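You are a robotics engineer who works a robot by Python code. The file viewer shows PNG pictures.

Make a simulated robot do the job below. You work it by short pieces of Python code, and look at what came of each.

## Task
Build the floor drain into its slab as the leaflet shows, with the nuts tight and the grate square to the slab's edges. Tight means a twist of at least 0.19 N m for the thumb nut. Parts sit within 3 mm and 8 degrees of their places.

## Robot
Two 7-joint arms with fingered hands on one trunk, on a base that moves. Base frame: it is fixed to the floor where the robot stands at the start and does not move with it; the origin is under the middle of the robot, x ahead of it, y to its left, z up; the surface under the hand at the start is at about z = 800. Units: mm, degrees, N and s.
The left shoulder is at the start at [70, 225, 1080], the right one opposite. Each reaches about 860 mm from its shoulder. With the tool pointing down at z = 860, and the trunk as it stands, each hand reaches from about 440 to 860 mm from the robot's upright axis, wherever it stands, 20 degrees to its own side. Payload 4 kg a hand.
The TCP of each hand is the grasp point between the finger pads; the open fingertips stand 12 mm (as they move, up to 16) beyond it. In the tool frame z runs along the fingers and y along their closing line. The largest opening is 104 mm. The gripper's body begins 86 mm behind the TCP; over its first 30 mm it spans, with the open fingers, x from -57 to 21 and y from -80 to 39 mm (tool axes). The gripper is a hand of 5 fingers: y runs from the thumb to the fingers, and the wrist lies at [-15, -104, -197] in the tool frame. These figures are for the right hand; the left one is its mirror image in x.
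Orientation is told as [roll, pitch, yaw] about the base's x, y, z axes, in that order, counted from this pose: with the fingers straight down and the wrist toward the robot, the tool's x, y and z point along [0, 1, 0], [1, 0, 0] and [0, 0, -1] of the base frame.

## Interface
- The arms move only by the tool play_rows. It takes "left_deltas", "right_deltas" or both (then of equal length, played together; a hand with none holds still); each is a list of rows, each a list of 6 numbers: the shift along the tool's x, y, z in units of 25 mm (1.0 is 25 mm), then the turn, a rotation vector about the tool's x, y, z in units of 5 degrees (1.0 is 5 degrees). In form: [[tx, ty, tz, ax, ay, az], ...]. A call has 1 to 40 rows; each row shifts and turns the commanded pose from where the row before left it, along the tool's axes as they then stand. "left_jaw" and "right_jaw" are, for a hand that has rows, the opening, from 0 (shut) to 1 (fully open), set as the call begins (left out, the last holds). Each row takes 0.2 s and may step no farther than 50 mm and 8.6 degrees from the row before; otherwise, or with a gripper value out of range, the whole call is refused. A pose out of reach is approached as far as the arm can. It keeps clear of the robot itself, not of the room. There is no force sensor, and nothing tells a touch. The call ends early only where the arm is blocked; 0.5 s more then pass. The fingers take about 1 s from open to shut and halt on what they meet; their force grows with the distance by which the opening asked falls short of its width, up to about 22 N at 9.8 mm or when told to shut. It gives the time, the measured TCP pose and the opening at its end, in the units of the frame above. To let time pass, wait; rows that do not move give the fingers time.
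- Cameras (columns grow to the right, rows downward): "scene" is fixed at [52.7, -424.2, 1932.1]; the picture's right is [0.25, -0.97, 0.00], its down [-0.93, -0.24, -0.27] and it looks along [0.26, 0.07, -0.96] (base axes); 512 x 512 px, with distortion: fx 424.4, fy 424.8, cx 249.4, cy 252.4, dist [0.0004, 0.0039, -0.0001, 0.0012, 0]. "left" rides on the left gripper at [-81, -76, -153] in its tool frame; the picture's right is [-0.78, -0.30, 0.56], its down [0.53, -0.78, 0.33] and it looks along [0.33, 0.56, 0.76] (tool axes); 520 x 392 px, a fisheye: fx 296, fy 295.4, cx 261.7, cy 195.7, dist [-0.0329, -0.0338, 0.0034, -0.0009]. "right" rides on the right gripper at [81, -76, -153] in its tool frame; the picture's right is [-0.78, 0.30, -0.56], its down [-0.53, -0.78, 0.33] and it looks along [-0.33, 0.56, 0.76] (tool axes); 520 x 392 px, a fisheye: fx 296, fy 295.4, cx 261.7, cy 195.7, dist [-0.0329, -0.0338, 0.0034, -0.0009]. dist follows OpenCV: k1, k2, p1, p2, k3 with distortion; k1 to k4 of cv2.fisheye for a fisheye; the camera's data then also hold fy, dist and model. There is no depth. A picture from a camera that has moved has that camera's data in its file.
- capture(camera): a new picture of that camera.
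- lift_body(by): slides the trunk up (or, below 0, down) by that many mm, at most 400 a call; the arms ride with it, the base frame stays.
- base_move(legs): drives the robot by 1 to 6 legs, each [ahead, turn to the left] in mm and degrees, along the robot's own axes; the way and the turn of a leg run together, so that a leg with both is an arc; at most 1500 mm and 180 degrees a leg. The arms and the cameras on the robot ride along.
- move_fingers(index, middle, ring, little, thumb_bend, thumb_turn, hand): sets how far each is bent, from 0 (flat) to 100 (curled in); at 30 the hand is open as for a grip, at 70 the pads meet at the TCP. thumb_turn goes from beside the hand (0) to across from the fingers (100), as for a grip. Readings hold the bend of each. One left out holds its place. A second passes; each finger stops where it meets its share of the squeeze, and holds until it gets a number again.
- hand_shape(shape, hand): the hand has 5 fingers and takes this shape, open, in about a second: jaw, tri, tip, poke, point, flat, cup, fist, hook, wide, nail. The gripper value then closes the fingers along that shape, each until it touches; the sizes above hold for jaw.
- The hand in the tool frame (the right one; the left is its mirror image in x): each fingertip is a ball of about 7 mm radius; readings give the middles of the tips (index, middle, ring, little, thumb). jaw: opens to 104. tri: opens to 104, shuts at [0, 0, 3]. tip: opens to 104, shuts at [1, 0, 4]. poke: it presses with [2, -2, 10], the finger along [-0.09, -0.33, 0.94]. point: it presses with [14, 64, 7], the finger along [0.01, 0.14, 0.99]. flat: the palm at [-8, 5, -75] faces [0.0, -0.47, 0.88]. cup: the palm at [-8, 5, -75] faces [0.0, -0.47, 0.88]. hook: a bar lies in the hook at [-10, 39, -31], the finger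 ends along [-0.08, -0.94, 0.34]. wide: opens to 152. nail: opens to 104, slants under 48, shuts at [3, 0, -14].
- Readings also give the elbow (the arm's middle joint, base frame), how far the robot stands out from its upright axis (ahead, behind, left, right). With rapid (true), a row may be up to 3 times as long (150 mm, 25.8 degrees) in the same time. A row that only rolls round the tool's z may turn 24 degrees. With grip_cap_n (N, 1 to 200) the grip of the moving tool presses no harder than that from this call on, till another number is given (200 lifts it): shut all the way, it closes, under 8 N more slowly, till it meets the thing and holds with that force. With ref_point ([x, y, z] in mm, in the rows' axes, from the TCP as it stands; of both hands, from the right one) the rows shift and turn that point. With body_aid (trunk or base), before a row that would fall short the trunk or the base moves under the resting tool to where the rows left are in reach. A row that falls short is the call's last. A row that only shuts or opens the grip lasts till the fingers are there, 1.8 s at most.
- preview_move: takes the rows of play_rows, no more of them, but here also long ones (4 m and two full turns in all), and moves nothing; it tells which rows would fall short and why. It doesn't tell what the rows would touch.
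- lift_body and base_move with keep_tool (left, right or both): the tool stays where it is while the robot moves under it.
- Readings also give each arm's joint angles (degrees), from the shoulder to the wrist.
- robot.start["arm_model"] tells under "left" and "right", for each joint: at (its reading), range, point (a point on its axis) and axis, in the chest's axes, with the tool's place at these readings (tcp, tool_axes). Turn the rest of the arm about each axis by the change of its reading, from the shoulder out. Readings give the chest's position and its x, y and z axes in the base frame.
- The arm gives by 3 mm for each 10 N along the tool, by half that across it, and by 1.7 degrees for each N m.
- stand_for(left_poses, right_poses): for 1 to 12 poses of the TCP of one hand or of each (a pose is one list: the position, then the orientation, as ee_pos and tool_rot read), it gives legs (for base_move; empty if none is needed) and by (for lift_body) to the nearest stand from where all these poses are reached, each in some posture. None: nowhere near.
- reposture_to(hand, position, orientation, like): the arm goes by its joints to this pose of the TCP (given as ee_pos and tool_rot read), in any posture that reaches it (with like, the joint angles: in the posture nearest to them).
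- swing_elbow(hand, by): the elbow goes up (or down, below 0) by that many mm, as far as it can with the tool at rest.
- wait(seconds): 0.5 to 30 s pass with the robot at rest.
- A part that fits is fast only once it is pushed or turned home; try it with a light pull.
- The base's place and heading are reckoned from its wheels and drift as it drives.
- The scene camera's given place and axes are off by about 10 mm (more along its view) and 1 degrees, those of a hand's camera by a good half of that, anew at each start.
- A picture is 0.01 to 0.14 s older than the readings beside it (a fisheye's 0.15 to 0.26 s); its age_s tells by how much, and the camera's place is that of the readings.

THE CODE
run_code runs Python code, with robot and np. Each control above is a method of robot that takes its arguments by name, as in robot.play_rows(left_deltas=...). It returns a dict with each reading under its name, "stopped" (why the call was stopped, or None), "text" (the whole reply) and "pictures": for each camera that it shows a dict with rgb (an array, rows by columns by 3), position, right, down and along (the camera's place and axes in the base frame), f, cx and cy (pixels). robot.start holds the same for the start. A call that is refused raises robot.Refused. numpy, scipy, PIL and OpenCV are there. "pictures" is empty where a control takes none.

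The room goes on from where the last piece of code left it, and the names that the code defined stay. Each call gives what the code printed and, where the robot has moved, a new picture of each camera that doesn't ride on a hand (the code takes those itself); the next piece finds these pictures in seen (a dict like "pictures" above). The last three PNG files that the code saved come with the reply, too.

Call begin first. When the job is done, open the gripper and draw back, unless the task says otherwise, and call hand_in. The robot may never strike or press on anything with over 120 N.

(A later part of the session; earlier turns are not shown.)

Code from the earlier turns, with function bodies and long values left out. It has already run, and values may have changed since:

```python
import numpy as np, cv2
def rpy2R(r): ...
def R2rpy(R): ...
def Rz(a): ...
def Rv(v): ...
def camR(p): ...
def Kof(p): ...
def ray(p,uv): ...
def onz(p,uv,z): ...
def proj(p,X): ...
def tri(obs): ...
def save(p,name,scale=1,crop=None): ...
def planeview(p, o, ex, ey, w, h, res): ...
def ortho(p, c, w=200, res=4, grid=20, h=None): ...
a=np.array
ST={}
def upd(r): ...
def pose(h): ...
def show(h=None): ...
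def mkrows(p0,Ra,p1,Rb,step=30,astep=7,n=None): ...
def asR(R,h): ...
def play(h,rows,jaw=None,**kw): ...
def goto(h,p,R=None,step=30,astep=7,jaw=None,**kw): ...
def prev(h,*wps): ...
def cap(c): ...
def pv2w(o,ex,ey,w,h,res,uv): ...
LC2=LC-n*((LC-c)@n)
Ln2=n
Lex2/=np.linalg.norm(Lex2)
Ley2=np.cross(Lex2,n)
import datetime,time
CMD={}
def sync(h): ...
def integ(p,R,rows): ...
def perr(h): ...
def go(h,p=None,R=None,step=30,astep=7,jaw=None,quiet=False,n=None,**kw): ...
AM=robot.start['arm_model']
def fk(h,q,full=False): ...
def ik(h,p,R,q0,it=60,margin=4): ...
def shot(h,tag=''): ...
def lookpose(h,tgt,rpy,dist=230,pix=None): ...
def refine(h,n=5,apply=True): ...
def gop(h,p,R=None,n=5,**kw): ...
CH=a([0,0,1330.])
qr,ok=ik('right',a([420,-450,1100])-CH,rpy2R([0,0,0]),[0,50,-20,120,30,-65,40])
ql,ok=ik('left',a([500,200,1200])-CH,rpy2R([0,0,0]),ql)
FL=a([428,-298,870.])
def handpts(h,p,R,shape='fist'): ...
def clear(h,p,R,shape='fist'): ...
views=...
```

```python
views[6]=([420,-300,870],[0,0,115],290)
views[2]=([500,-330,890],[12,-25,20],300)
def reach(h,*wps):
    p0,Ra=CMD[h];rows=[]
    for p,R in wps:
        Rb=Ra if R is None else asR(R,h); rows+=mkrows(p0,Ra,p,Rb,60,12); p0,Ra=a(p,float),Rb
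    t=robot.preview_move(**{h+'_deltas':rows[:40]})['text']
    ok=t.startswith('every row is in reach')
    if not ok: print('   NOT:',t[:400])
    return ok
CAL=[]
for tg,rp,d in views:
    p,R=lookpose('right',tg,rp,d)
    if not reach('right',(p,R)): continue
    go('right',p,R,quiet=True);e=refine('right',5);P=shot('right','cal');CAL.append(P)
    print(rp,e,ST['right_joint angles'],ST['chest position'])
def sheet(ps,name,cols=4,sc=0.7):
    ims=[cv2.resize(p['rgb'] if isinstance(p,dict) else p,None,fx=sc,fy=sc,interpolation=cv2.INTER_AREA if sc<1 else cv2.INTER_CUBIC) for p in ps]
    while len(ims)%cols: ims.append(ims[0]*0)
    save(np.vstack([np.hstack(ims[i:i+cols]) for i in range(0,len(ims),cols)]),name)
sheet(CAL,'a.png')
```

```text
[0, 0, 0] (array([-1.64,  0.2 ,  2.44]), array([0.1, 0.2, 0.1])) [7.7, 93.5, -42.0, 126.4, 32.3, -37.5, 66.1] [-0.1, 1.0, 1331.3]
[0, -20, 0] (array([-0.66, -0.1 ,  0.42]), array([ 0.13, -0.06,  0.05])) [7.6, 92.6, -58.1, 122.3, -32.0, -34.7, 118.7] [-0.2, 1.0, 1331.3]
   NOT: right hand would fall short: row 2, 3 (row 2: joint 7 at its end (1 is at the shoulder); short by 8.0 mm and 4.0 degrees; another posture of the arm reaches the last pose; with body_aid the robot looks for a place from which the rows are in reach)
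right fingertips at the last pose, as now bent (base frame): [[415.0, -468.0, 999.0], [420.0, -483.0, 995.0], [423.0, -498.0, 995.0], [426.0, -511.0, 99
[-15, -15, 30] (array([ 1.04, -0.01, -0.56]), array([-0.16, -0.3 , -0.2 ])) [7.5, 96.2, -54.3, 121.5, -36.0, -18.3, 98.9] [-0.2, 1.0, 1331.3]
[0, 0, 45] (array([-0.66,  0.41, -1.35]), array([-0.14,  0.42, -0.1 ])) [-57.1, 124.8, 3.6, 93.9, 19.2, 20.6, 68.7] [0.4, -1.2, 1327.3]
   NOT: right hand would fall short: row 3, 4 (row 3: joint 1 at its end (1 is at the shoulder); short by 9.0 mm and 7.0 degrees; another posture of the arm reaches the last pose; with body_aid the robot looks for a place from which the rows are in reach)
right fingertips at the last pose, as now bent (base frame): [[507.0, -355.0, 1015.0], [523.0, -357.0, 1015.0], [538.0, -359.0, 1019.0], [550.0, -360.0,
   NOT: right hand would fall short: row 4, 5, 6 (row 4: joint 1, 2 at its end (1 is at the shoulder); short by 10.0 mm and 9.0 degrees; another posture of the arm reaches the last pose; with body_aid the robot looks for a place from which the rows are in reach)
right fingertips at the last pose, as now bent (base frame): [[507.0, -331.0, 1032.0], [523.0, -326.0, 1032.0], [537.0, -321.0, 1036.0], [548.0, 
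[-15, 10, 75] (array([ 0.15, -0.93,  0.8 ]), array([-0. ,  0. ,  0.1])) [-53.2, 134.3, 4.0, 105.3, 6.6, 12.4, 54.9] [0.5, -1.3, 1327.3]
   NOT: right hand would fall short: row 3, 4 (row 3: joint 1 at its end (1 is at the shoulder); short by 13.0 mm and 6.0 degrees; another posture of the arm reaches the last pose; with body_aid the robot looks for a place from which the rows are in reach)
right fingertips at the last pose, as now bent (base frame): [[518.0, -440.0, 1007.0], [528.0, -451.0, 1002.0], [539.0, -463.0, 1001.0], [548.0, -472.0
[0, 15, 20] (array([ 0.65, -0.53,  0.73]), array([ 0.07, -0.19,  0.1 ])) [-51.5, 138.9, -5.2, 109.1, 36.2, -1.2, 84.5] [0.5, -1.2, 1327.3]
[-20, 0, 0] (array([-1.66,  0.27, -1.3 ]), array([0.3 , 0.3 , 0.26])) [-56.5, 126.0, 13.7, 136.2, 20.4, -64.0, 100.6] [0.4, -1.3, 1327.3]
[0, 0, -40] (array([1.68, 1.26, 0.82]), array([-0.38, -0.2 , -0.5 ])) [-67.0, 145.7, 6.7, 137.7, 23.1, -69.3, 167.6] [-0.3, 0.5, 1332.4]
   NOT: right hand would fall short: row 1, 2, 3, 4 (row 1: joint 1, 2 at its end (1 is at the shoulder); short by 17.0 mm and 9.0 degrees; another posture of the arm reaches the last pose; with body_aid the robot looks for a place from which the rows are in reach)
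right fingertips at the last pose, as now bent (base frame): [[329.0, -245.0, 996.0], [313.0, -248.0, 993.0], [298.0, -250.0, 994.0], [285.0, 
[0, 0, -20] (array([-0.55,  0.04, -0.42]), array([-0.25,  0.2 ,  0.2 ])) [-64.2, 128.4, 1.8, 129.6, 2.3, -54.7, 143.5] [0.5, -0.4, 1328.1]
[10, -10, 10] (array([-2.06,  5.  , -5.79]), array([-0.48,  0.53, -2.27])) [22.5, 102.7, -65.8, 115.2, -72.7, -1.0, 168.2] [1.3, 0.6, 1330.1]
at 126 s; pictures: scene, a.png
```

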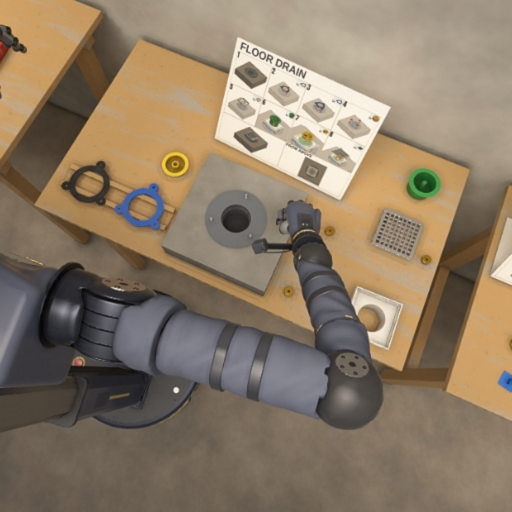

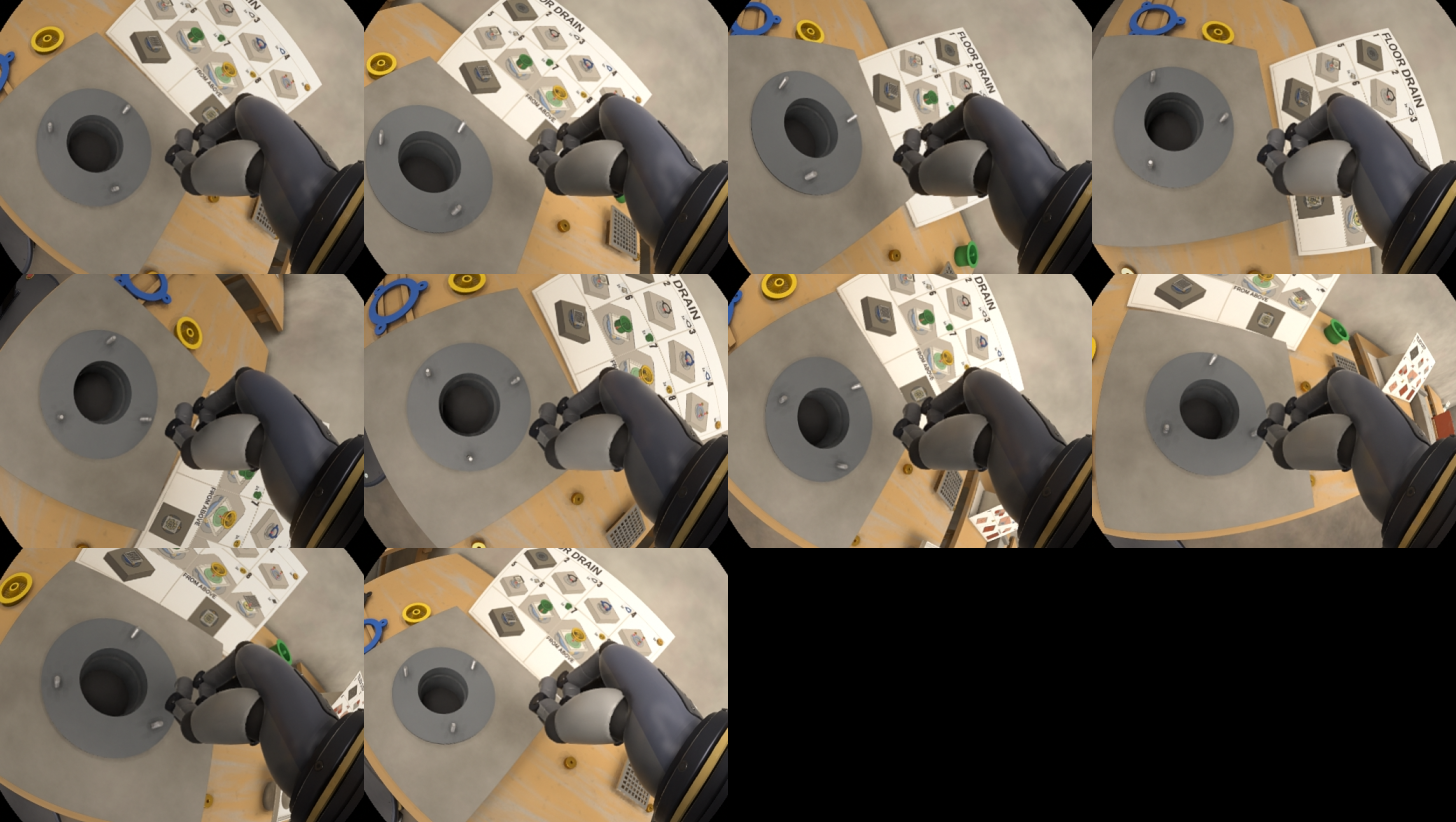

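```python
lib6=r'''
from scipy.optimize import least_squares
def chest(): return np.array(ST['chest position']),np.array(ST['chest axes']).T
def bestq(h,p,R,qn=(10,40,-15,110,30,-70,20),w=(0.5,1,0.5,0.2,0.5,1,0.4),ch=None):
    c,C=ch or chest(); pl=C.T@(np.array(p)-c); Rl=C.T@R; rg=np.array(AM[h]['range'])
    def f(q):
        pp,RR=fk(h,q); return np.r_[pp-pl,200*cv2.Rodrigues(Rl@RR.T)[0].ravel(),0.02*np.array(w)*(q-np.array(qn))]
    s=least_squares(f,np.array(qn,float),bounds=(rg[:,0]+8,rg[:,1]-5))
    return s.x,np.linalg.norm(s.fun[:6])
def repost(h,p,R,**kw):
    R=asR(R,h);q,e=bestq(h,p,R,**kw)
    r=upd(robot.reposture_to(hand=h,position=[float(x) for x in p],orientation=[float(x) for x in R2rpy(R)],like=[float(x) for x in q]))
    CMD[h]=(np.array(p,float),R.copy())
    return q,e
'''
open('lib6.py','w').write(lib6); exec(lib6)
print(bestq('right',[450,-430,1020],rpy2R([0,0,20])))
go('right',CMD['right'][0]+a([0,0,40]),quiet=True)
print(repost('right',[450,-430,1040],[0,0,20]));show('right');print(perr('right'))
for i in [2,8,5,6,4,12,11]:
    tg,rp,d=views[i]
    p,R=lookpose('right',tg,rp,d)
    if i==12: go('right',[430,-350,1000],[0,0,10],quiet=True)
    if not reach('right',(p,R)): continue
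    go('right',p,R,quiet=True);e=refine('right',5);P=shot('right','cal');CAL.append(P)
    print(rp,e,ST['right_joint angles'],ST['chest position'])
sheet(CAL[10:],'a.png')
```

```text
(array([ -7.09,  48.47,  20.6 , 110.09,  63.31, -75.85, -16.94]), np.float64(0.0018394919454477272))
(array([ -5.8 ,  50.29,  21.21, 111.25,  64.75, -77.88, -14.99]), np.float64(0.0018353709263410013))
right [449.7, -431.7, 1040.0] [-0.1, -0.3, 20.3] w 0.0 J [-6.7, 51.5, 21.1, 111.2, 65.8, -76.5, -14.8] elb [65.4, -485.5, 1124.8] t 130.8
(array([-0.3, -1.7,  0. ]), array([ 0.01, -0.32,  0.3 ]))
[12, -25, 20] (array([-0.82, -0.84, -0.2 ]), array([0.09, 0.03, 0.04])) [-12.9, 32.3, 33.6, 90.5, 90.7, -65.7, -56.3] [0.3, -0.1, 1329.6]
[20, 0, 50] (array([1.22, 1.27, 0.44]), array([ 0.08, -0.06, -0.3 ])) [32.0, 43.3, -6.6, 56.2, 81.2, -93.1, -59.1] [0.3, 0.6, 1328.6]
[0, 0, 90] (array([-1.03, -1.51, -0.06]), array([-0.3 ,  0.28,  0.1 ])) [31.5, 40.2, -14.6, 71.8, 79.2, -97.6, -85.8] [0.4, 0.6, 1328.6]
[0, 0, 115] (array([ 0.18, -0.34, -0.07]), array([ 0.22, -0.23,  0.1 ])) [43.8, 41.7, -33.8, 67.2, 88.3, -103.8, -101.9] [-0.8, 0.5, 1332.3]
[0, 0, 45] (array([ 0.14,  1.25, -0.33]), array([ 0.09, -0.08,  0.5 ])) [7.8, 61.9, -11.8, 93.8, 86.6, -60.3, -43.3] [0.9, -0.5, 1330.6]
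[10, -10, -75] (array([ 0.7 ,  0.94, -0.37]), array([-0.28, -0.18, -0.42])) [-17.2, 8.3, -24.5, 131.2, -50.4, -104.9, 86.8] [0.5, 0.0, 1329.9]
[0, 0, -40] (array([-0.06,  0.02,  0.3 ]), array([ 0.32,  0.38, -0.1 ])) [-18.7, 29.0, -2.9, 138.0, -4.2, -94.5, 57.1] [0.6, -0.1, 1330.1]
at 173 s; pictures: scene, a.png
```

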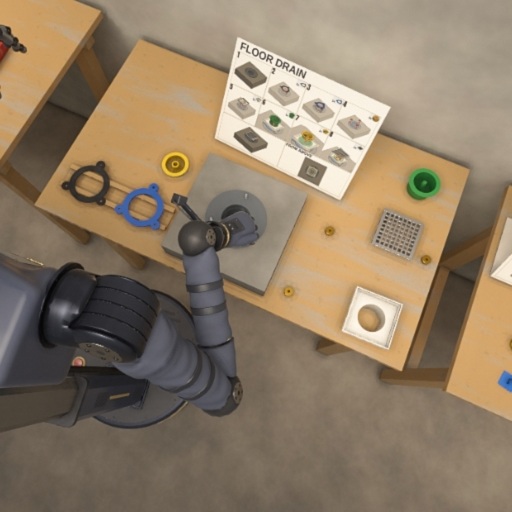

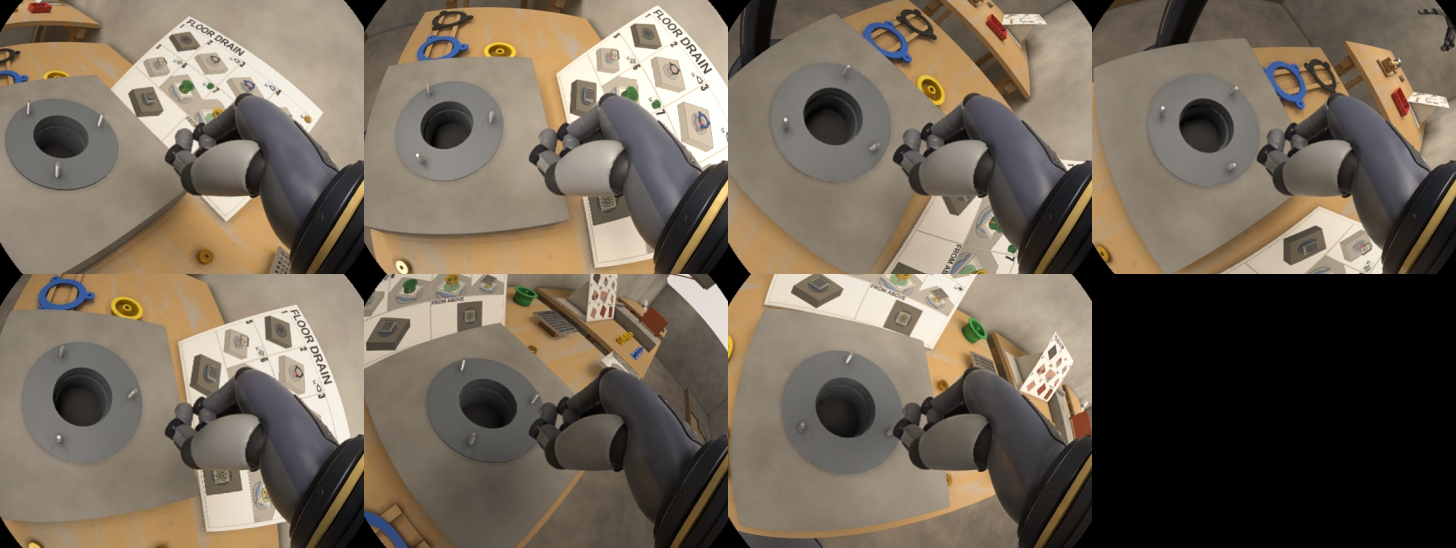

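```python
lib7=r'''
from scipy.ndimage import map_coordinates, gaussian_filter
HE={}
def nominal(h,ps):
    M=np.mean([p['meas'][1].T@camR(p) for p in ps],0);U,_,V=np.linalg.svd(M)
    t=np.mean([p['meas'][1].T@(p['position']-p['meas'][0]) for p in ps],0)
    return t,U@V
def withpose(P,pos,C):
    Q=dict(P);Q['position']=np.array(pos);Q['right'],Q['down'],Q['along']=C.T;return Q
def fix(P,he=None,dp=None):
    t,C=he or HE[P['h']];p,R=P['cmd']
    if dp is not None: p=p+dp[:3];R=Rv(dp[3:])@R
    Q=withpose(P,p+R@t,R@C);Q['tool']=(p,R);return Q
def handmask(P):
    m=np.zeros((392,520),np.uint8)
    poly=np.array([[225,225],[245,175],[275,165],[350,125],[420,160],[490,230],[520,220],[520,392],[400,392],[365,290],[270,290]])
    if P['h']=='left': poly[:,0]=523-poly[:,0]
    cv2.fillPoly(m,[poly],1)
    yy,xx=np.mgrid[:392,:520];m[np.hypot(xx-261.7,yy-195.7)>275]=1
    m[:3]=1;m[-3:]=1;m[:,:3]=1;m[:,-3:]=1
    return m
def samp(img,uv):
    uv=np.array(uv);sh=uv.shape[:-1];uv=uv.reshape(-1,2)
    if img.ndim==2: return map_coordinates(img.astype(float),[uv[:,1],uv[:,0]],order=1,mode='nearest').reshape(sh)
    return np.stack([map_coordinates(img[...,c].astype(float),[uv[:,1],uv[:,0]],order=1,mode='nearest').reshape(sh) for c in range(3)],-1)
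def gray(P): return cv2.cvtColor(P['rgb'],cv2.COLOR_RGB2GRAY).astype(np.float32)
def edges(P,X,N,img,rng=5,sign=1,mask=None,minc=2):
    # X points, N unit 3D search directions; returns pixel edges
    u=proj(P,X);n=proj(P,X+N*0.5)-u;n/=np.linalg.norm(n,axis=1,keepdims=True)
    s=np.arange(-rng,rng+.01,0.25);U=u[:,None]+s[None,:,None]*n[:,None]
    v=samp(gaussian_filter(img.astype(float),0.6),U);g=(v[:,4:]-v[:,:-4]);g=np.abs(g) if sign==0 else g*sign
    g=gaussian_filter(g,(0,1.5));k=g.argmax(1);ss=s[2:-2];gm=g.max(1)
    ok=(k>0)&(k<len(ss)-1)&(gm>minc)&(u[:,0]>2)&(u[:,0]<P['rgb'].shape[1]-3)&(u[:,1]>2)&(u[:,1]<P['rgb'].shape[0]-3)
    if mask is not None: ok&=samp(mask,u)<0.1
    kk=np.clip(k,1,len(ss)-2);i=np.arange(len(k));y0,y1,y2=g[i,kk-1],g[i,kk],g[i,kk+1]
    off=ss[kk]+0.25*np.clip(0.5*(y0-y2)/(y0-2*y1+y2-1e-9),-1,1)
    return (u+off[:,None]*n)[ok],ok
def circ(c,r,n=72,R=np.eye(3)):
    t=np.linspace(0,2*np.pi,n,endpoint=False);N=np.c_[np.cos(t),np.sin(t),0*t]@R.T
    return np.array(c)+r*N,N
'''
open('lib7.py','w').write(lib7); exec(lib7)
HE['right']=nominal('right',CAL);NOM={'right':HE['right']};print(HE)
# leaflet reference
res=1.5;LW,LH=440,320
def lview(Q):
    im=planeview(Q,LC2,Lex2,Ley2,LW,LH,res);m=planeview(dict(Q,rgb=handmask(Q)*255),LC2,Lex2,Ley2,LW,LH,res)
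    one=planeview(dict(Q,rgb=np.full((392,520),255,np.uint8)),LC2,Lex2,Ley2,LW,LH,res)
    return cv2.cvtColor(im,cv2.COLOR_RGB2GRAY).astype(np.float32),(m<10)&(one>245)
ref,rm=lview(fix(CAL[9]))
cs=cv2.goodFeaturesToTrack(cv2.GaussianBlur(ref,(0,0),2),90,0.02,22,mask=cv2.erode(rm.astype(np.uint8),np.ones((41,41))),blockSize=11)[:,0].astype(int)
cs=a([c for c in cs if 45<c[0]<LW*res-45 and 40<c[1]<LH*res-45])
v=cv2.cvtColor(ref.astype(np.uint8),cv2.COLOR_GRAY2RGB)
for c in cs: cv2.circle(v,tuple(map(int,c)),3,(255,0,0),1)
save(v,'a.png',1.5)
def lmatch(Q,S=14,hw=18):
    im,m=lview(Q);out=[]
    for j,(x,y) in enumerate(cs):
        if y-hw-S<0 or x-hw-S<0: continue
        if not m[y-hw-4:y+hw+5,x-hw-4:x+hw+5].all(): continue
        r=cv2.matchTemplate(cv2.GaussianBlur(im,(0,0),1)[y-hw-S:y+hw+S+1,x-hw-S:x+hw+S+1],cv2.GaussianBlur(ref,(0,0),1)[y-hw:y+hw+1,x-hw:x+hw+1],cv2.TM_CCOEFF_NORMED)
        i,k=np.unravel_index(r.argmax(),r.shape)
        if r.max()<0.85 or min(i,k)==0 or i==r.shape[0]-1 or k==r.shape[1]-1: continue
        dy=0.5*(r[i-1,k]-r[i+1,k])/(r[i-1,k]-2*r[i,k]+r[i+1,k]);dx=0.5*(r[i,k-1]-r[i,k+1])/(r[i,k-1]-2*r[i,k]+r[i,k+1])
        out.append((j,proj(Q,pv2w(LC2,Lex2,Ley2,LW,LH,res,(x+k-S+dx,y+i-S+dy)))))
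    return out
MT=[lmatch(fix(P)) for P in CAL];print([len(m) for m in MT])
sheet([ortho(fix(P),FL,200,2.2,0) for P in CAL[:12]],'b.png',4,0.8)
```

```text
{'right': (array([  81.33,  -77.48, -153.09]), array([[-0.78, -0.53, -0.33],
       [ 0.3 , -0.78,  0.56],
       [-0.56,  0.33,  0.76]]))}
[47, 59, 29, 24, 10, 48, 49, 8, 15, 62, 46, 33, 5, 4, 22, 12, 7]
at 173 s; pictures: a.png, b.png
```

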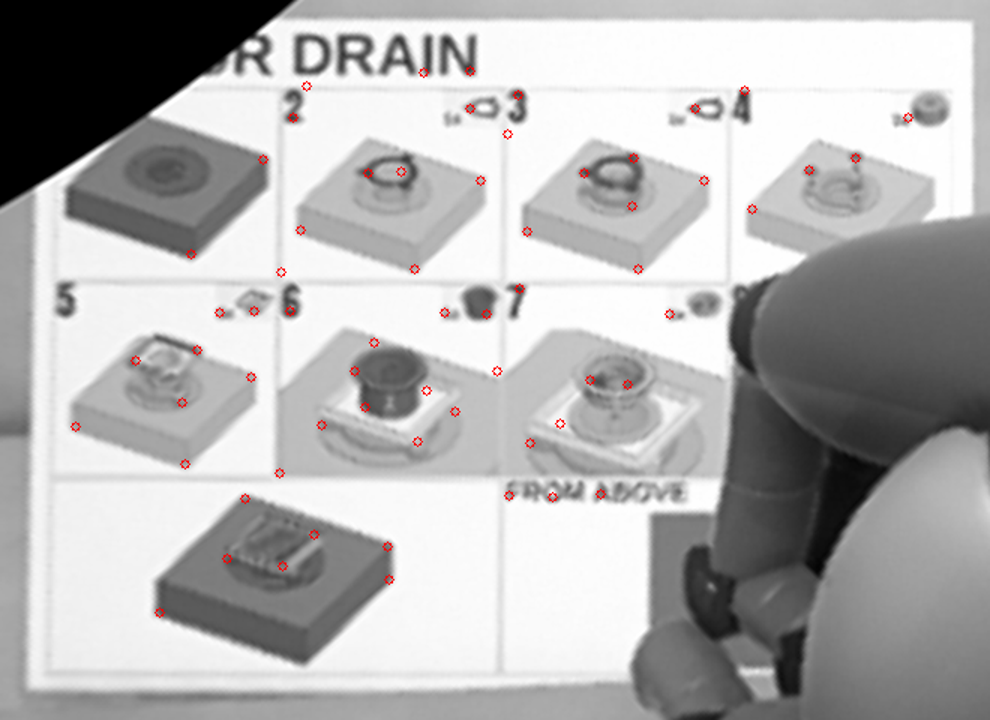

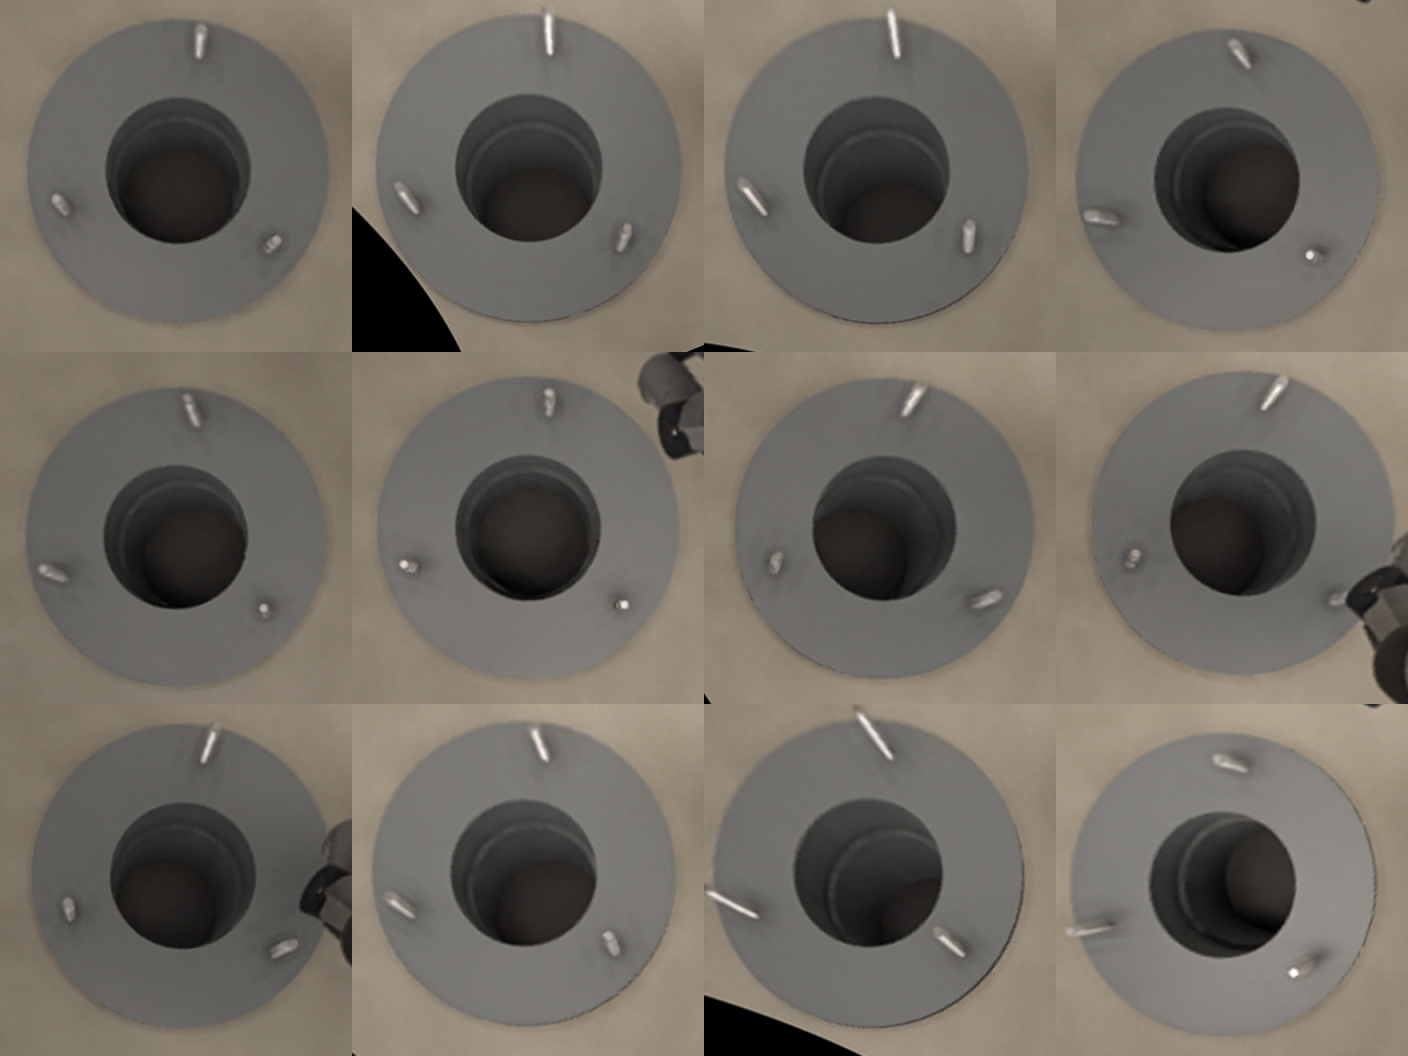

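```python
lib8=r'''
def fitc2(X):
    s=least_squares(lambda v:np.hypot(X[:,0]-v[0],X[:,1]-v[1])-v[2],[X[:,0].mean(),X[:,1].mean(),np.hypot(*(X[:,:2]-X[:,:2].mean(0)).T).mean()],loss='cauchy',f_scale=0.4)
    return s.x,s.fun
def trackc(Q,c,r,img,sign,rngs=(10,5,2.5),mask=None,n=72,minc=2):
    c=np.array(c,float)
    for g in rngs:
        X,N=circ(c,r,n);uv,ok=edges(Q,X,N,img,g,sign,mask,minc)
        v,f=fitc2(onz(Q,uv,c[2]));c[:2]=v[:2];r=v[2]
    return c,r,uv[np.abs(f)<1.2],f
def bore(Q,c=None):
    return trackc(Q,FL if c is None else c,41,gray(Q),1,mask=handmask(Q))
'''
open('lib8.py','w').write(lib8); exec(lib8)
def BA(h,CAL,MT,BO,Lp0,c0,fixworld=False,verbose=True):
    t0,C0=NOM[h];n=len(CAL);m=len(cs)
    def unpack(x):
        he=(t0+x[:3],Rv(x[3:6])@C0);dp=x[6:6+6*n].reshape(n,6);k=6+6*n
        if fixworld: return he,dp,c0,Lp0
        return he,dp,x[k:k+4],x[k+4:].reshape(m,3)
    def f(x,split=False):
        he,dp,c,Lp=unpack(x);r1=[];r2=[]
        for i,P in enumerate(CAL):
            Q=fix(P,he,dp[i])
            if MT[i]:
                j=[q[0] for q in MT[i]];r1.append(((proj(Q,Lp[j])-a([q[1] for q in MT[i]]))/0.35).ravel())
            X=onz(Q,BO[i],c[2]);r2.append((np.hypot(X[:,0]-c[0],X[:,1]-c[1])-c[3])/0.3)
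        pr=(dp/a([.45,.45,.45,.12,.12,.12])).ravel()
        if split: return np.concatenate(r1),np.concatenate(r2),pr
        return np.concatenate(r1+r2+[pr,x[:6]/a([8,8,8,1,1,1]),((Lp-Lp0)/30).ravel()])
    x0=np.zeros(6+6*n) if fixworld else np.r_[np.zeros(6+6*n),c0,Lp0.ravel()]
    s=least_squares(f,x0,loss='soft_l1',max_nfev=25,x_scale='jac')
    he,dp,c,Lp=unpack(s.x);r1,r2,pr=f(s.x,True)
    cov=np.linalg.inv(s.jac.T@s.jac)
    print('he',s.x[:6],'+-',np.sqrt(np.diag(cov))[:6],'\nbore',c,'rms',r1.std()*.35,r2.std()*.3);print(dp)
    return he,dp,c,Lp
BO=[]
for P in CAL:
    c,r,uv,f=bore(fix(P));BO.append(uv);print(c,round(r,2),len(uv),f.std().round(2))
Lp0=a([pv2w(LC2,Lex2,Ley2,LW,LH,res,c) for c in cs])
t=time.time();he,dp,cB,Lp=BA('right',CAL,MT,BO,Lp0,np.r_[FL,41]);print(time.time()-t)
```

```text
[ 431.21 -298.92  870.  ] 41.3 72 0.13
[ 432.72 -298.31  870.  ] 41.86 72 0.15
[ 431.49 -295.88  870.  ] 41.59 72 0.18
[ 425.87 -294.86  870.  ] 41.22 72 0.13
[ 423.01 -297.64  870.  ] 40.91 72 0.12
[ 428.24 -297.86  870.  ] 41.3 72 0.13
[ 427.97 -300.3   870.  ] 40.92 72 0.19
[ 431.14 -304.1   870.  ] 41.43 72 0.14
[ 430.6  -301.69  870.  ] 41.42 72 0.12
[ 432.17 -295.45  870.  ] 41.5 71 0.25
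[ 432.24 -291.12  870.  ] 42.14 72 0.16
[ 425.44 -292.46  870.  ] 41.49 72 0.14
[ 420.96 -295.44  870.  ] 41.39 72 0.18
[ 419.46 -297.76  870.  ] 41.08 72 0.17
[ 427.25 -295.69  870.  ] 41.39 71 0.15
[ 429.01 -309.25  870.  ] 41.43 72 0.17
[ 430.11 -303.64  870.  ] 41.36 72 0.16
he [-3.94 -2.18 -0.74  0.34 -0.08 -0.64] +- [0.45 0.62 1.24 0.05 0.05 0.14] 
bore [ 424.35 -302.23  875.72   40.32] rms 0.06456858067639829 0.13058484204726648
[[-0.43  0.08 -0.21 -0.08  0.13  0.08]
 [-0.04  0.68 -0.42 -0.06 -0.01 -0.04]
 [-0.65 -0.37  0.07 -0.01  0.02 -0.08]
 [ 0.2  -0.36  0.45  0.01  0.04 -0.08]
 [ 0.52  0.2   0.86  0.11  0.   -0.05]
 [-0.38  0.1  -1.21 -0.05  0.06  0.06]
 [ 1.16  0.05  1.09 -0.09 -0.12 -0.1 ]
 [-0.17 -0.58 -0.2  -0.03  0.03  0.19]
 [ 0.27  0.04  0.15 -0.02 -0.07  0.03]
 [-0.49 -0.44 -0.33 -0.03  0.03 -0.04]
 [ 0.06 -0.06  0.05  0.02  0.02 -0.02]
 [-0.61  0.28 -0.35 -0.01  0.13  0.11]
 [ 0.41  0.2  -0.27  0.03  0.05  0.04]
 [ 0.06 -0.1   1.09  0.05  0.06  0.03]
 [-0.92  0.73 -0.39  0.02  0.13 -0.1 ]
 [ 0.43  0.15  1.13 -0.04 -0.02  0.1 ]
 [ 0.56 -0.58 -0.   -0.04 -0.05  0.01]]
233.16746187210083
at 173 s; pictures: none, as the robot has not moved
```

```python
HE['right']=he; CQ=[fix(P,he,d) for P,d in zip(CAL,dp)]; FL=cB[:3].copy()
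# outer circle
oc=[]
for Q in CQ:
    im=Q['rgb'].astype(float);c,r,uv,f=trackc(Q,FL,85,im[...,0]-im[...,2]*0.5,1,(5,3,2),handmask(Q));oc.append(np.r_[c[:2],r])
print(np.mean(oc,0),np.std(oc,0))
def crossimg(Q,c,w=30,res=8,r=None):
    im=ortho(Q,c,w,res,0);H=im.shape[0]//2
    for k in range(-int(w/2),int(w/2)+1):
        if k%5==0:
            cv2.line(im,(H+int(k*res),0),(H+int(k*res),6),(255,255,0),1);cv2.line(im,(0,H+int(k*res)),(6,H+int(k*res)),(255,255,0),1)
    cv2.drawMarker(im,(H,H),(255,0,0),cv2.MARKER_CROSS,8,1)
    for rr in ([] if r is None else np.atleast_1d(r)):
        for t in np.linspace(0,2*np.pi,24,endpoint=False): cv2.circle(im,(int(round(H+rr*res*np.cos(t))),int(round(H+rr*res*np.sin(t)))),1,(255,0,255),-1)
    return im
def studpos(rad,ang,z): return [a([FL[0]+rad*np.cos(np.radians(ang+k*120)),FL[1]+rad*np.sin(np.radians(ang+k*120)),z]) for k in range(3)]
SP=studpos(64,-10.5,893);print(SP)
sheet([crossimg(CQ[i],s_,30,8) for s_ in SP for i in [0,3,5,7,10,13]],'a.png',6,1)
```

```text
[ 424.02 -302.38   84.21] [0.17 0.32 0.15]
[array([ 487.28, -313.89,  893.  ]), array([ 402.98, -241.9 ,  893.  ]), array([ 382.78, -350.89,  893.  ])]
at 173 s; pictures: a.png
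```

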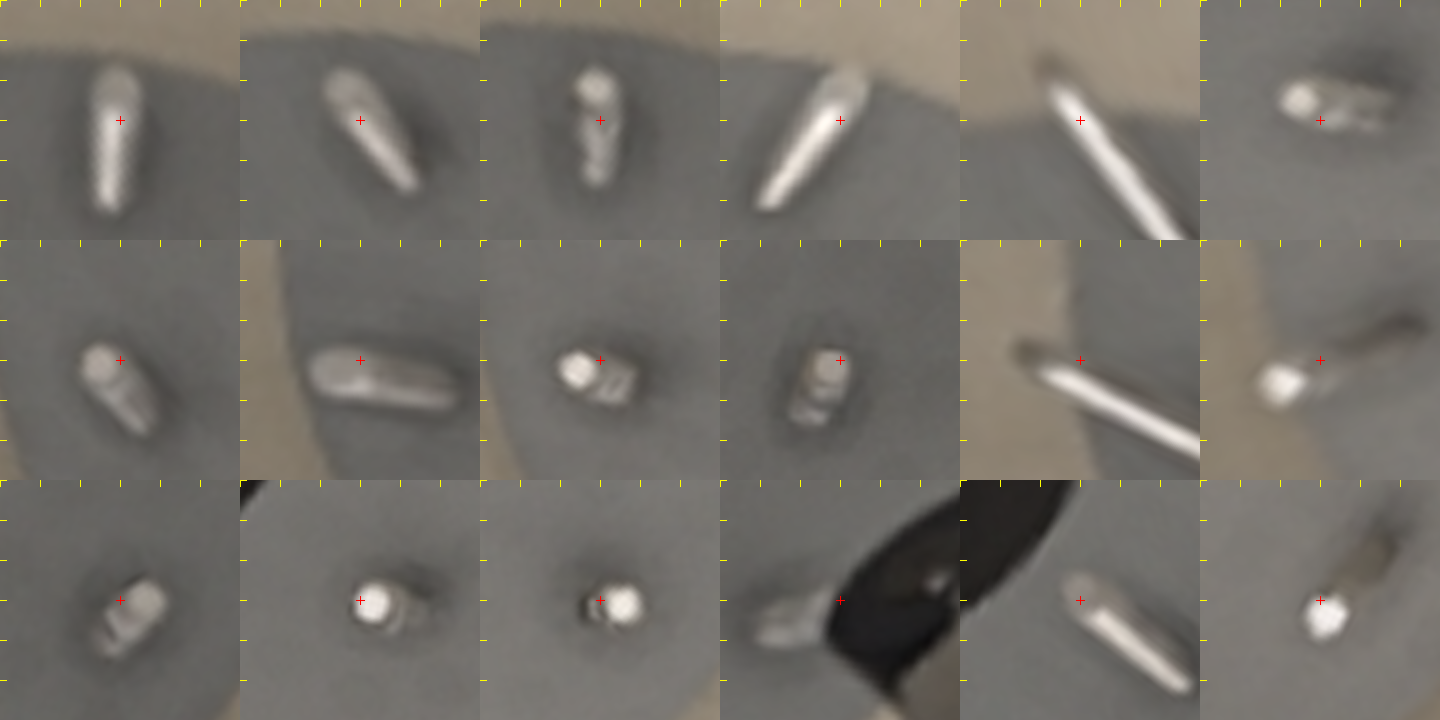

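```python
def o2w(c,uv,w=30,res=8,h=None):
    h=h or w
    return a([c[0]-(uv[1]-h*res/2)/res,c[1]-(uv[0]-w*res/2)/res,c[2]])
picks=[{0:(117,82),3:(105,86),5:(116,87),7:(128,83),10:(87,65),13:(100,100)},{0:(99,122),3:(88,130),5:(97,130),7:(110,126),10:(68,111),13:(82,145)},{0:(147,118),3:(132,124),5:(143,124),10:(118,107),13:(127,136)}]
STUD=[]
for s_,pk in zip(SP,picks):
    X,e=tri([(CQ[i],proj(CQ[i],o2w(s_,uv))) for i,uv in pk.items()]);STUD.append(X);d=X-FL;print(X,np.hypot(*d[:2]),np.degrees(np.arctan2(d[1],d[0])),np.abs(e).max())
print(np.mean(STUD,0))
go('right',[400,-400,1020],[0,0,0],quiet=True);go('right',[400,-560,1050],[0,0,0],quiet=True);show()
lviews=[([470,-270,870],[0,0,-20],320),([470,-290,870],[0,0,-50],290),([440,-300,870],[0,0,-80],290),([500,-280,870],[-10,-15,-30],310),([480,-280,870],[-20,0,-40],320),([470,-280,870],[15,-10,-50],310),([470,-290,870],[0,0,10],290),([440,-300,870],[0,10,-30],260),([450,-300,870],[-10,-10,30],290)]
for tg,rp,d in lviews:
    p,R=lookpose('left',tg,rp,d);print(rp,p,clear('left',p,R),bestq('left',p,R))
```

```text
[ 489.53 -313.33  896.77] 66.12603036455339 -9.66334563919319 0.2
[ 401.35 -240.34  896.82] 66.02196499874012 110.38917331016974 0.3
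[ 382.21 -353.24  897.03] 66.1665451507333 -129.5603517700046 0.3
[ 424.36 -302.3   896.87]
left [500.2, 199.8, 1201.2] [-0.3, 0.0, 0.1] w 103.6 J [69.9, 51.3, -52.4, 124.8, 57.0, -98.2, 59.7] elb [279.8, 471.6, 1265.1] t 176.5
right [402.9, -560.0, 1049.0] [-0.2, 0.1, -0.1] w 0.0 J [-29.7, 57.5, 42.8, 104.4, 69.7, -67.6, -8.8] elb [-0.2, -511.2, 1182.3] t 176.5
[0, 0, -20] [ 426.09 -177.6  1000.12] (np.float64(1012.0), np.float64(276.0)) (array([ 40.8 ,  -8.13, -70.25,  95.5 ,   6.35, -93.71,  55.5 ]), np.float64(0.007778745834582786))
[0, 0, -50] [ 487.8  -198.16  973.57] (np.float64(986.0), np.float64(188.0)) (array([ 44.81,  -6.94, -63.37,  79.45,  26.45, -69.58,  18.32]), np.float64(0.00500253192359148))
[0, 0, -80] [ 501.34 -229.37  973.57] (np.float64(986.0), np.float64(167.0)) (array([ 49.85, -14.42, -56.45,  59.67,  49.04, -65.62, -25.59]), np.float64(0.00728446141738657))
[-10, -15, -30] [ 465.01 -153.5   955.61] (np.float64(944.0), np.float64(220.0)) (array([ 26.91,   4.92, -61.05,  99.04,   2.93, -59.3 ,  41.35]), np.float64(0.0028709174850793254))
[-20, 0, -40] [ 496.16 -147.38  967.71] (np.float64(959.0), np.float64(183.0)) (array([ 45.41,   6.8 , -62.79,  84.3 ,  45.04, -59.12,  28.21]), np.float64(0.0028647806852539312))
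[15, -10, -50] [ 440.97 -185.89  991.89] (np.float64(987.0), np.float64(256.0)) (array([ 37.01,  -3.37, -71.65,  98.34,   1.  , -75.73,  26.27]), np.float64(0.005522560339771497))
[0, 0, 10] [ 399.37 -228.66  973.57] (np.float64(986.0), np.float64(272.0)) (array([ 54.53, -15.  , -90.01,  85.12,  18.56, -99.38, 102.13]), np.float64(29.431999602668707))
[0, 10, -30] [ 450.01 -220.87  953.67] (np.float64(958.0), np.float64(211.0)) (array([ 48.52, -15.  , -72.32,  71.73,  22.95, -80.78,  45.64]), np.float64(0.009666239607689267))
[-10, -10, 30] [ 341.54 -259.21  947.79] (np.float64(940.0), np.float64(312.0)) (array([  30.89,  -15.  ,  -90.  ,   89.08,  -16.08, -103.45,  114.21]), np.float64(67.17931731387266))
at 177 s; pictures: scene
```

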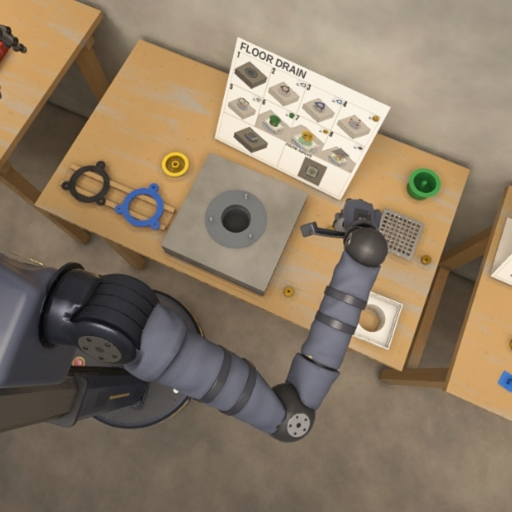

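```python
FL[:2]=[424.3,-302.3];STUD=studpos(66.1,-9.6,896.9)
upd(robot.hand_shape(shape='fist',hand='left'))
lviews=[([480,-250,870],[0,0,-25],320),([470,-270,870],[0,0,-50],290),([440,-270,870],[0,0,-80],290),([480,-260,870],[-20,0,-50],320),([500,-270,870],[-10,-15,-30],320),([470,-260,870],[15,-10,-50],310),([450,-250,870],[0,12,-30],290),([480,-220,870],[-15,0,0],320)]
go('left',[480,50,1060],[0,0,-20],quiet=True)
CALL=[]
for tg,rp,d in lviews:
    p,R=lookpose('left',tg,rp,d);print(p,clear('left',p,R))
    if not reach('left',(p,R)): continue
    go('left',p,R,quiet=True);e=refine('left',5);P=shot('left','cal');CALL.append(P)
    print(rp,e,ST['left_joint angles'],ST['chest position'])
sheet(CALL,'a.png')
```

```text
[ 444.31 -154.12 1000.12] (np.float64(1012.0), np.float64(261.0))
[0, 0, -25] (array([-0.49,  0.9 ,  0.08]), array([ 0.33, -0.11,  0.2 ])) [55.5, 0.6, -80.9, 98.1, 22.6, -86.0, 63.8] [-0.3, -0.4, 1330.5]
[ 487.8  -178.16  973.57] (np.float64(986.0), np.float64(192.0))
[0, 0, -50] (array([-0.04,  0.22, -1.31]), array([-0.14,  0.17, -0.32])) [59.4, 1.4, -82.0, 83.1, 39.7, -60.5, 33.3] [0.4, -0.7, 1330.2]
[ 501.34 -199.37  973.57] (np.float64(986.0), np.float64(174.0))
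[0, 0, -80] (array([ 0.4 , -1.03,  0.31]), array([-0.03, -0.41,  0.3 ])) [65.9, -2.8, -84.7, 66.9, 73.2, -49.8, -13.7] [-0.4, 0.4, 1331.3]
[ 518.94 -132.2   967.71] (np.float64(959.0), np.float64(163.0))
[-20, 0, -50] (array([0.76, 0.5 , 0.59]), array([-0.07,  0.3 , -0.18])) [60.5, 10.5, -79.0, 74.9, 72.1, -47.1, 14.3] [-0.5, 0.4, 1331.4]
[ 459.78 -139.03  962.87] (np.float64(951.0), np.float64(231.0))
[-10, -15, -30] (array([ 0.  , -0.85, -0.45]), array([ 0.23,  0.1 , -0.16])) [44.1, 13.5, -80.0, 102.8, 7.2, -59.1, 63.6] [0.3, -1.0, 1330.6]
[ 440.97 -165.89  991.89] (np.float64(987.0), np.float64(260.0))
[15, -10, -50] (array([-0.51,  0.69,  0.39]), array([-0. , -0. ,  0.2])) [55.7, 3.4, -88.7, 102.3, 11.9, -74.1, 47.1] [0.3, -1.0, 1331.5]
[ 455.08 -169.02  983.56] (np.float64(987.0), np.float64(232.0))
[0, 12, -30] (array([ 0.88,  0.18, -0.18]), array([-0.02, -0.22, -0.24])) [64.7, -3.9, -85.4, 83.3, 43.1, -78.8, 56.8] [-0.9, -0.2, 1329.3]
[ 407.13 -116.96  977.1 ] (np.float64(974.0), np.float64(298.0))
[-15, 0, 0] (array([-1.13, -0.02, -0.02]), array([-0.08, -0.  ,  0.2 ])) [50.7, 8.7, -86.7, 110.6, 13.5, -90.6, 98.9] [-0.4, -0.1, 1329.8]
at 223 s; pictures: scene, a.png
```

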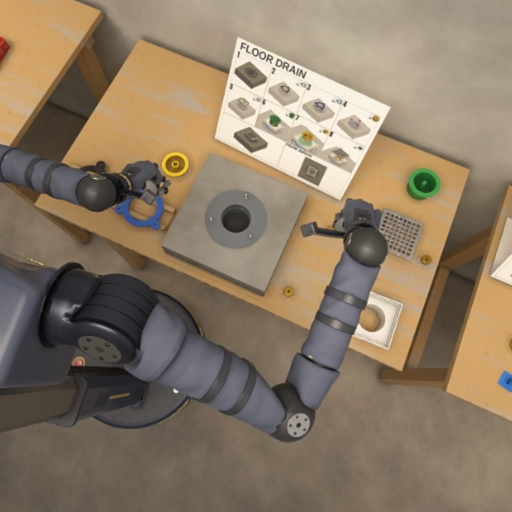

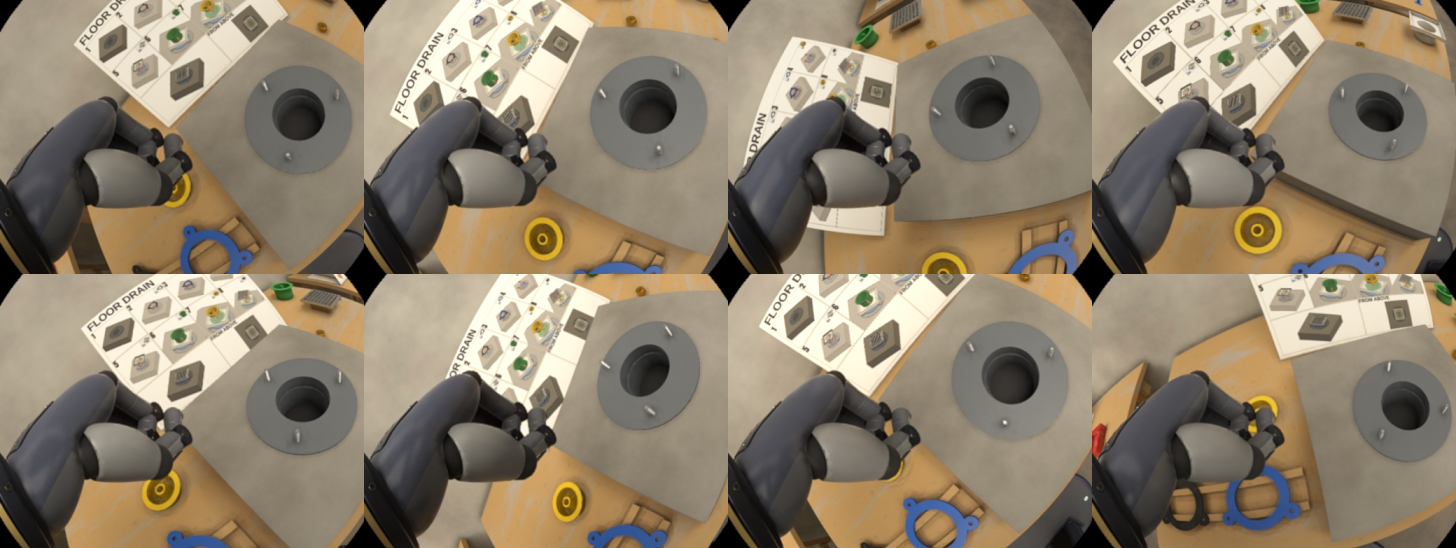

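```python
HE['left']=NOM['left']=nominal('left',CALL);print(HE['left'])
MTL=[lmatch(fix(P)) for P in CALL];print([len(m) for m in MTL])
BOL=[]
for P in CALL:
    c,r,uv,f=bore(fix(P));BOL.append(uv);print(c,round(r,2),len(uv),f.std().round(2))
heL,dpL,_,_=BA('left',CALL,MTL,BOL,Lp,cB,fixworld=True)
HE['left']=heL;CQL=[fix(P,heL,d) for P,d in zip(CALL,dpL)]
def look(h,tg,rp,d,n=4,pix=None,tag=''):
    p,R=lookpose(h,tg,rp,d,pix)
    go(h,p,R,quiet=True);refine(h,n);return fix(shot(h,tag))
go('left',[400,0,1000],[0,0,0],quiet=True)
G=[]
for tg,rp,d in [([412,-20,815],[0,0,0],250),([435,150,815],[0,0,0],250),([425,90,815],[-30,0,-30],280)]:
    p,R=lookpose('left',tg,rp,d);print(p,clear('left',p,R))
    if reach('left',(p,R)): G.append(look('left',tg,rp,d));save(G[-1],'g%d.png'%len(G),2.5)
```

```text
(array([ -80.89,  -77.  , -153.45]), array([[-0.78,  0.53,  0.33],
       [-0.3 , -0.78,  0.56],
       [ 0.56,  0.33,  0.76]]))
[39, 37, 17, 27, 50, 41, 29, 25]
[ 426.05 -299.29  875.72] 41.67 72 0.14
[ 427.2  -301.3   875.72] 41.9 72 0.14
[ 427.88 -304.43  875.72] 41.8 72 0.14
[ 428.17 -300.66  875.72] 41.49 72 0.15
[ 426.2  -300.17  875.72] 41.78 72 0.14
[ 427.34 -302.81  875.72] 42.02 72 0.13
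[ 427.8  -300.1   875.72] 41.94 72 0.14
[ 423.3  -299.87  875.72] 41.37 72 0.17
he [-2.78  4.49  9.12  0.23 -0.39 -0.03] +- [0.32 0.29 0.32 0.05 0.05 0.05] 
bore [ 424.35 -302.23  875.72   40.32] rms 0.10617237754800449 0.1218309907533066
[[ 0.14 -0.7   0.19 -0.03  0.02 -0.07]
 [-0.06 -0.11  0.08 -0.01 -0.03  0.09]
 [ 0.7   0.82  0.59 -0.17 -0.1  -0.02]
 [-0.37 -0.48 -0.81  0.    0.11 -0.06]
 [-0.45  0.02 -0.75 -0.   -0.01  0.08]
 [ 0.41  0.48  0.52 -0.    0.03  0.06]
 [-0.48 -0.68 -0.56 -0.01  0.07 -0.  ]
 [ 0.45  0.59  0.34  0.06 -0.01 -0.07]]
[371.7   53.82 883.18] (np.float64(895.0), np.float64(316.0))
[394.7  223.82 883.18] (np.float64(895.0), np.float64(333.0))
[433.28 212.86 860.56] (np.float64(842.0), np.float64(265.0))
at 238 s; pictures: scene, g1.png, g2.png, g3.png
```

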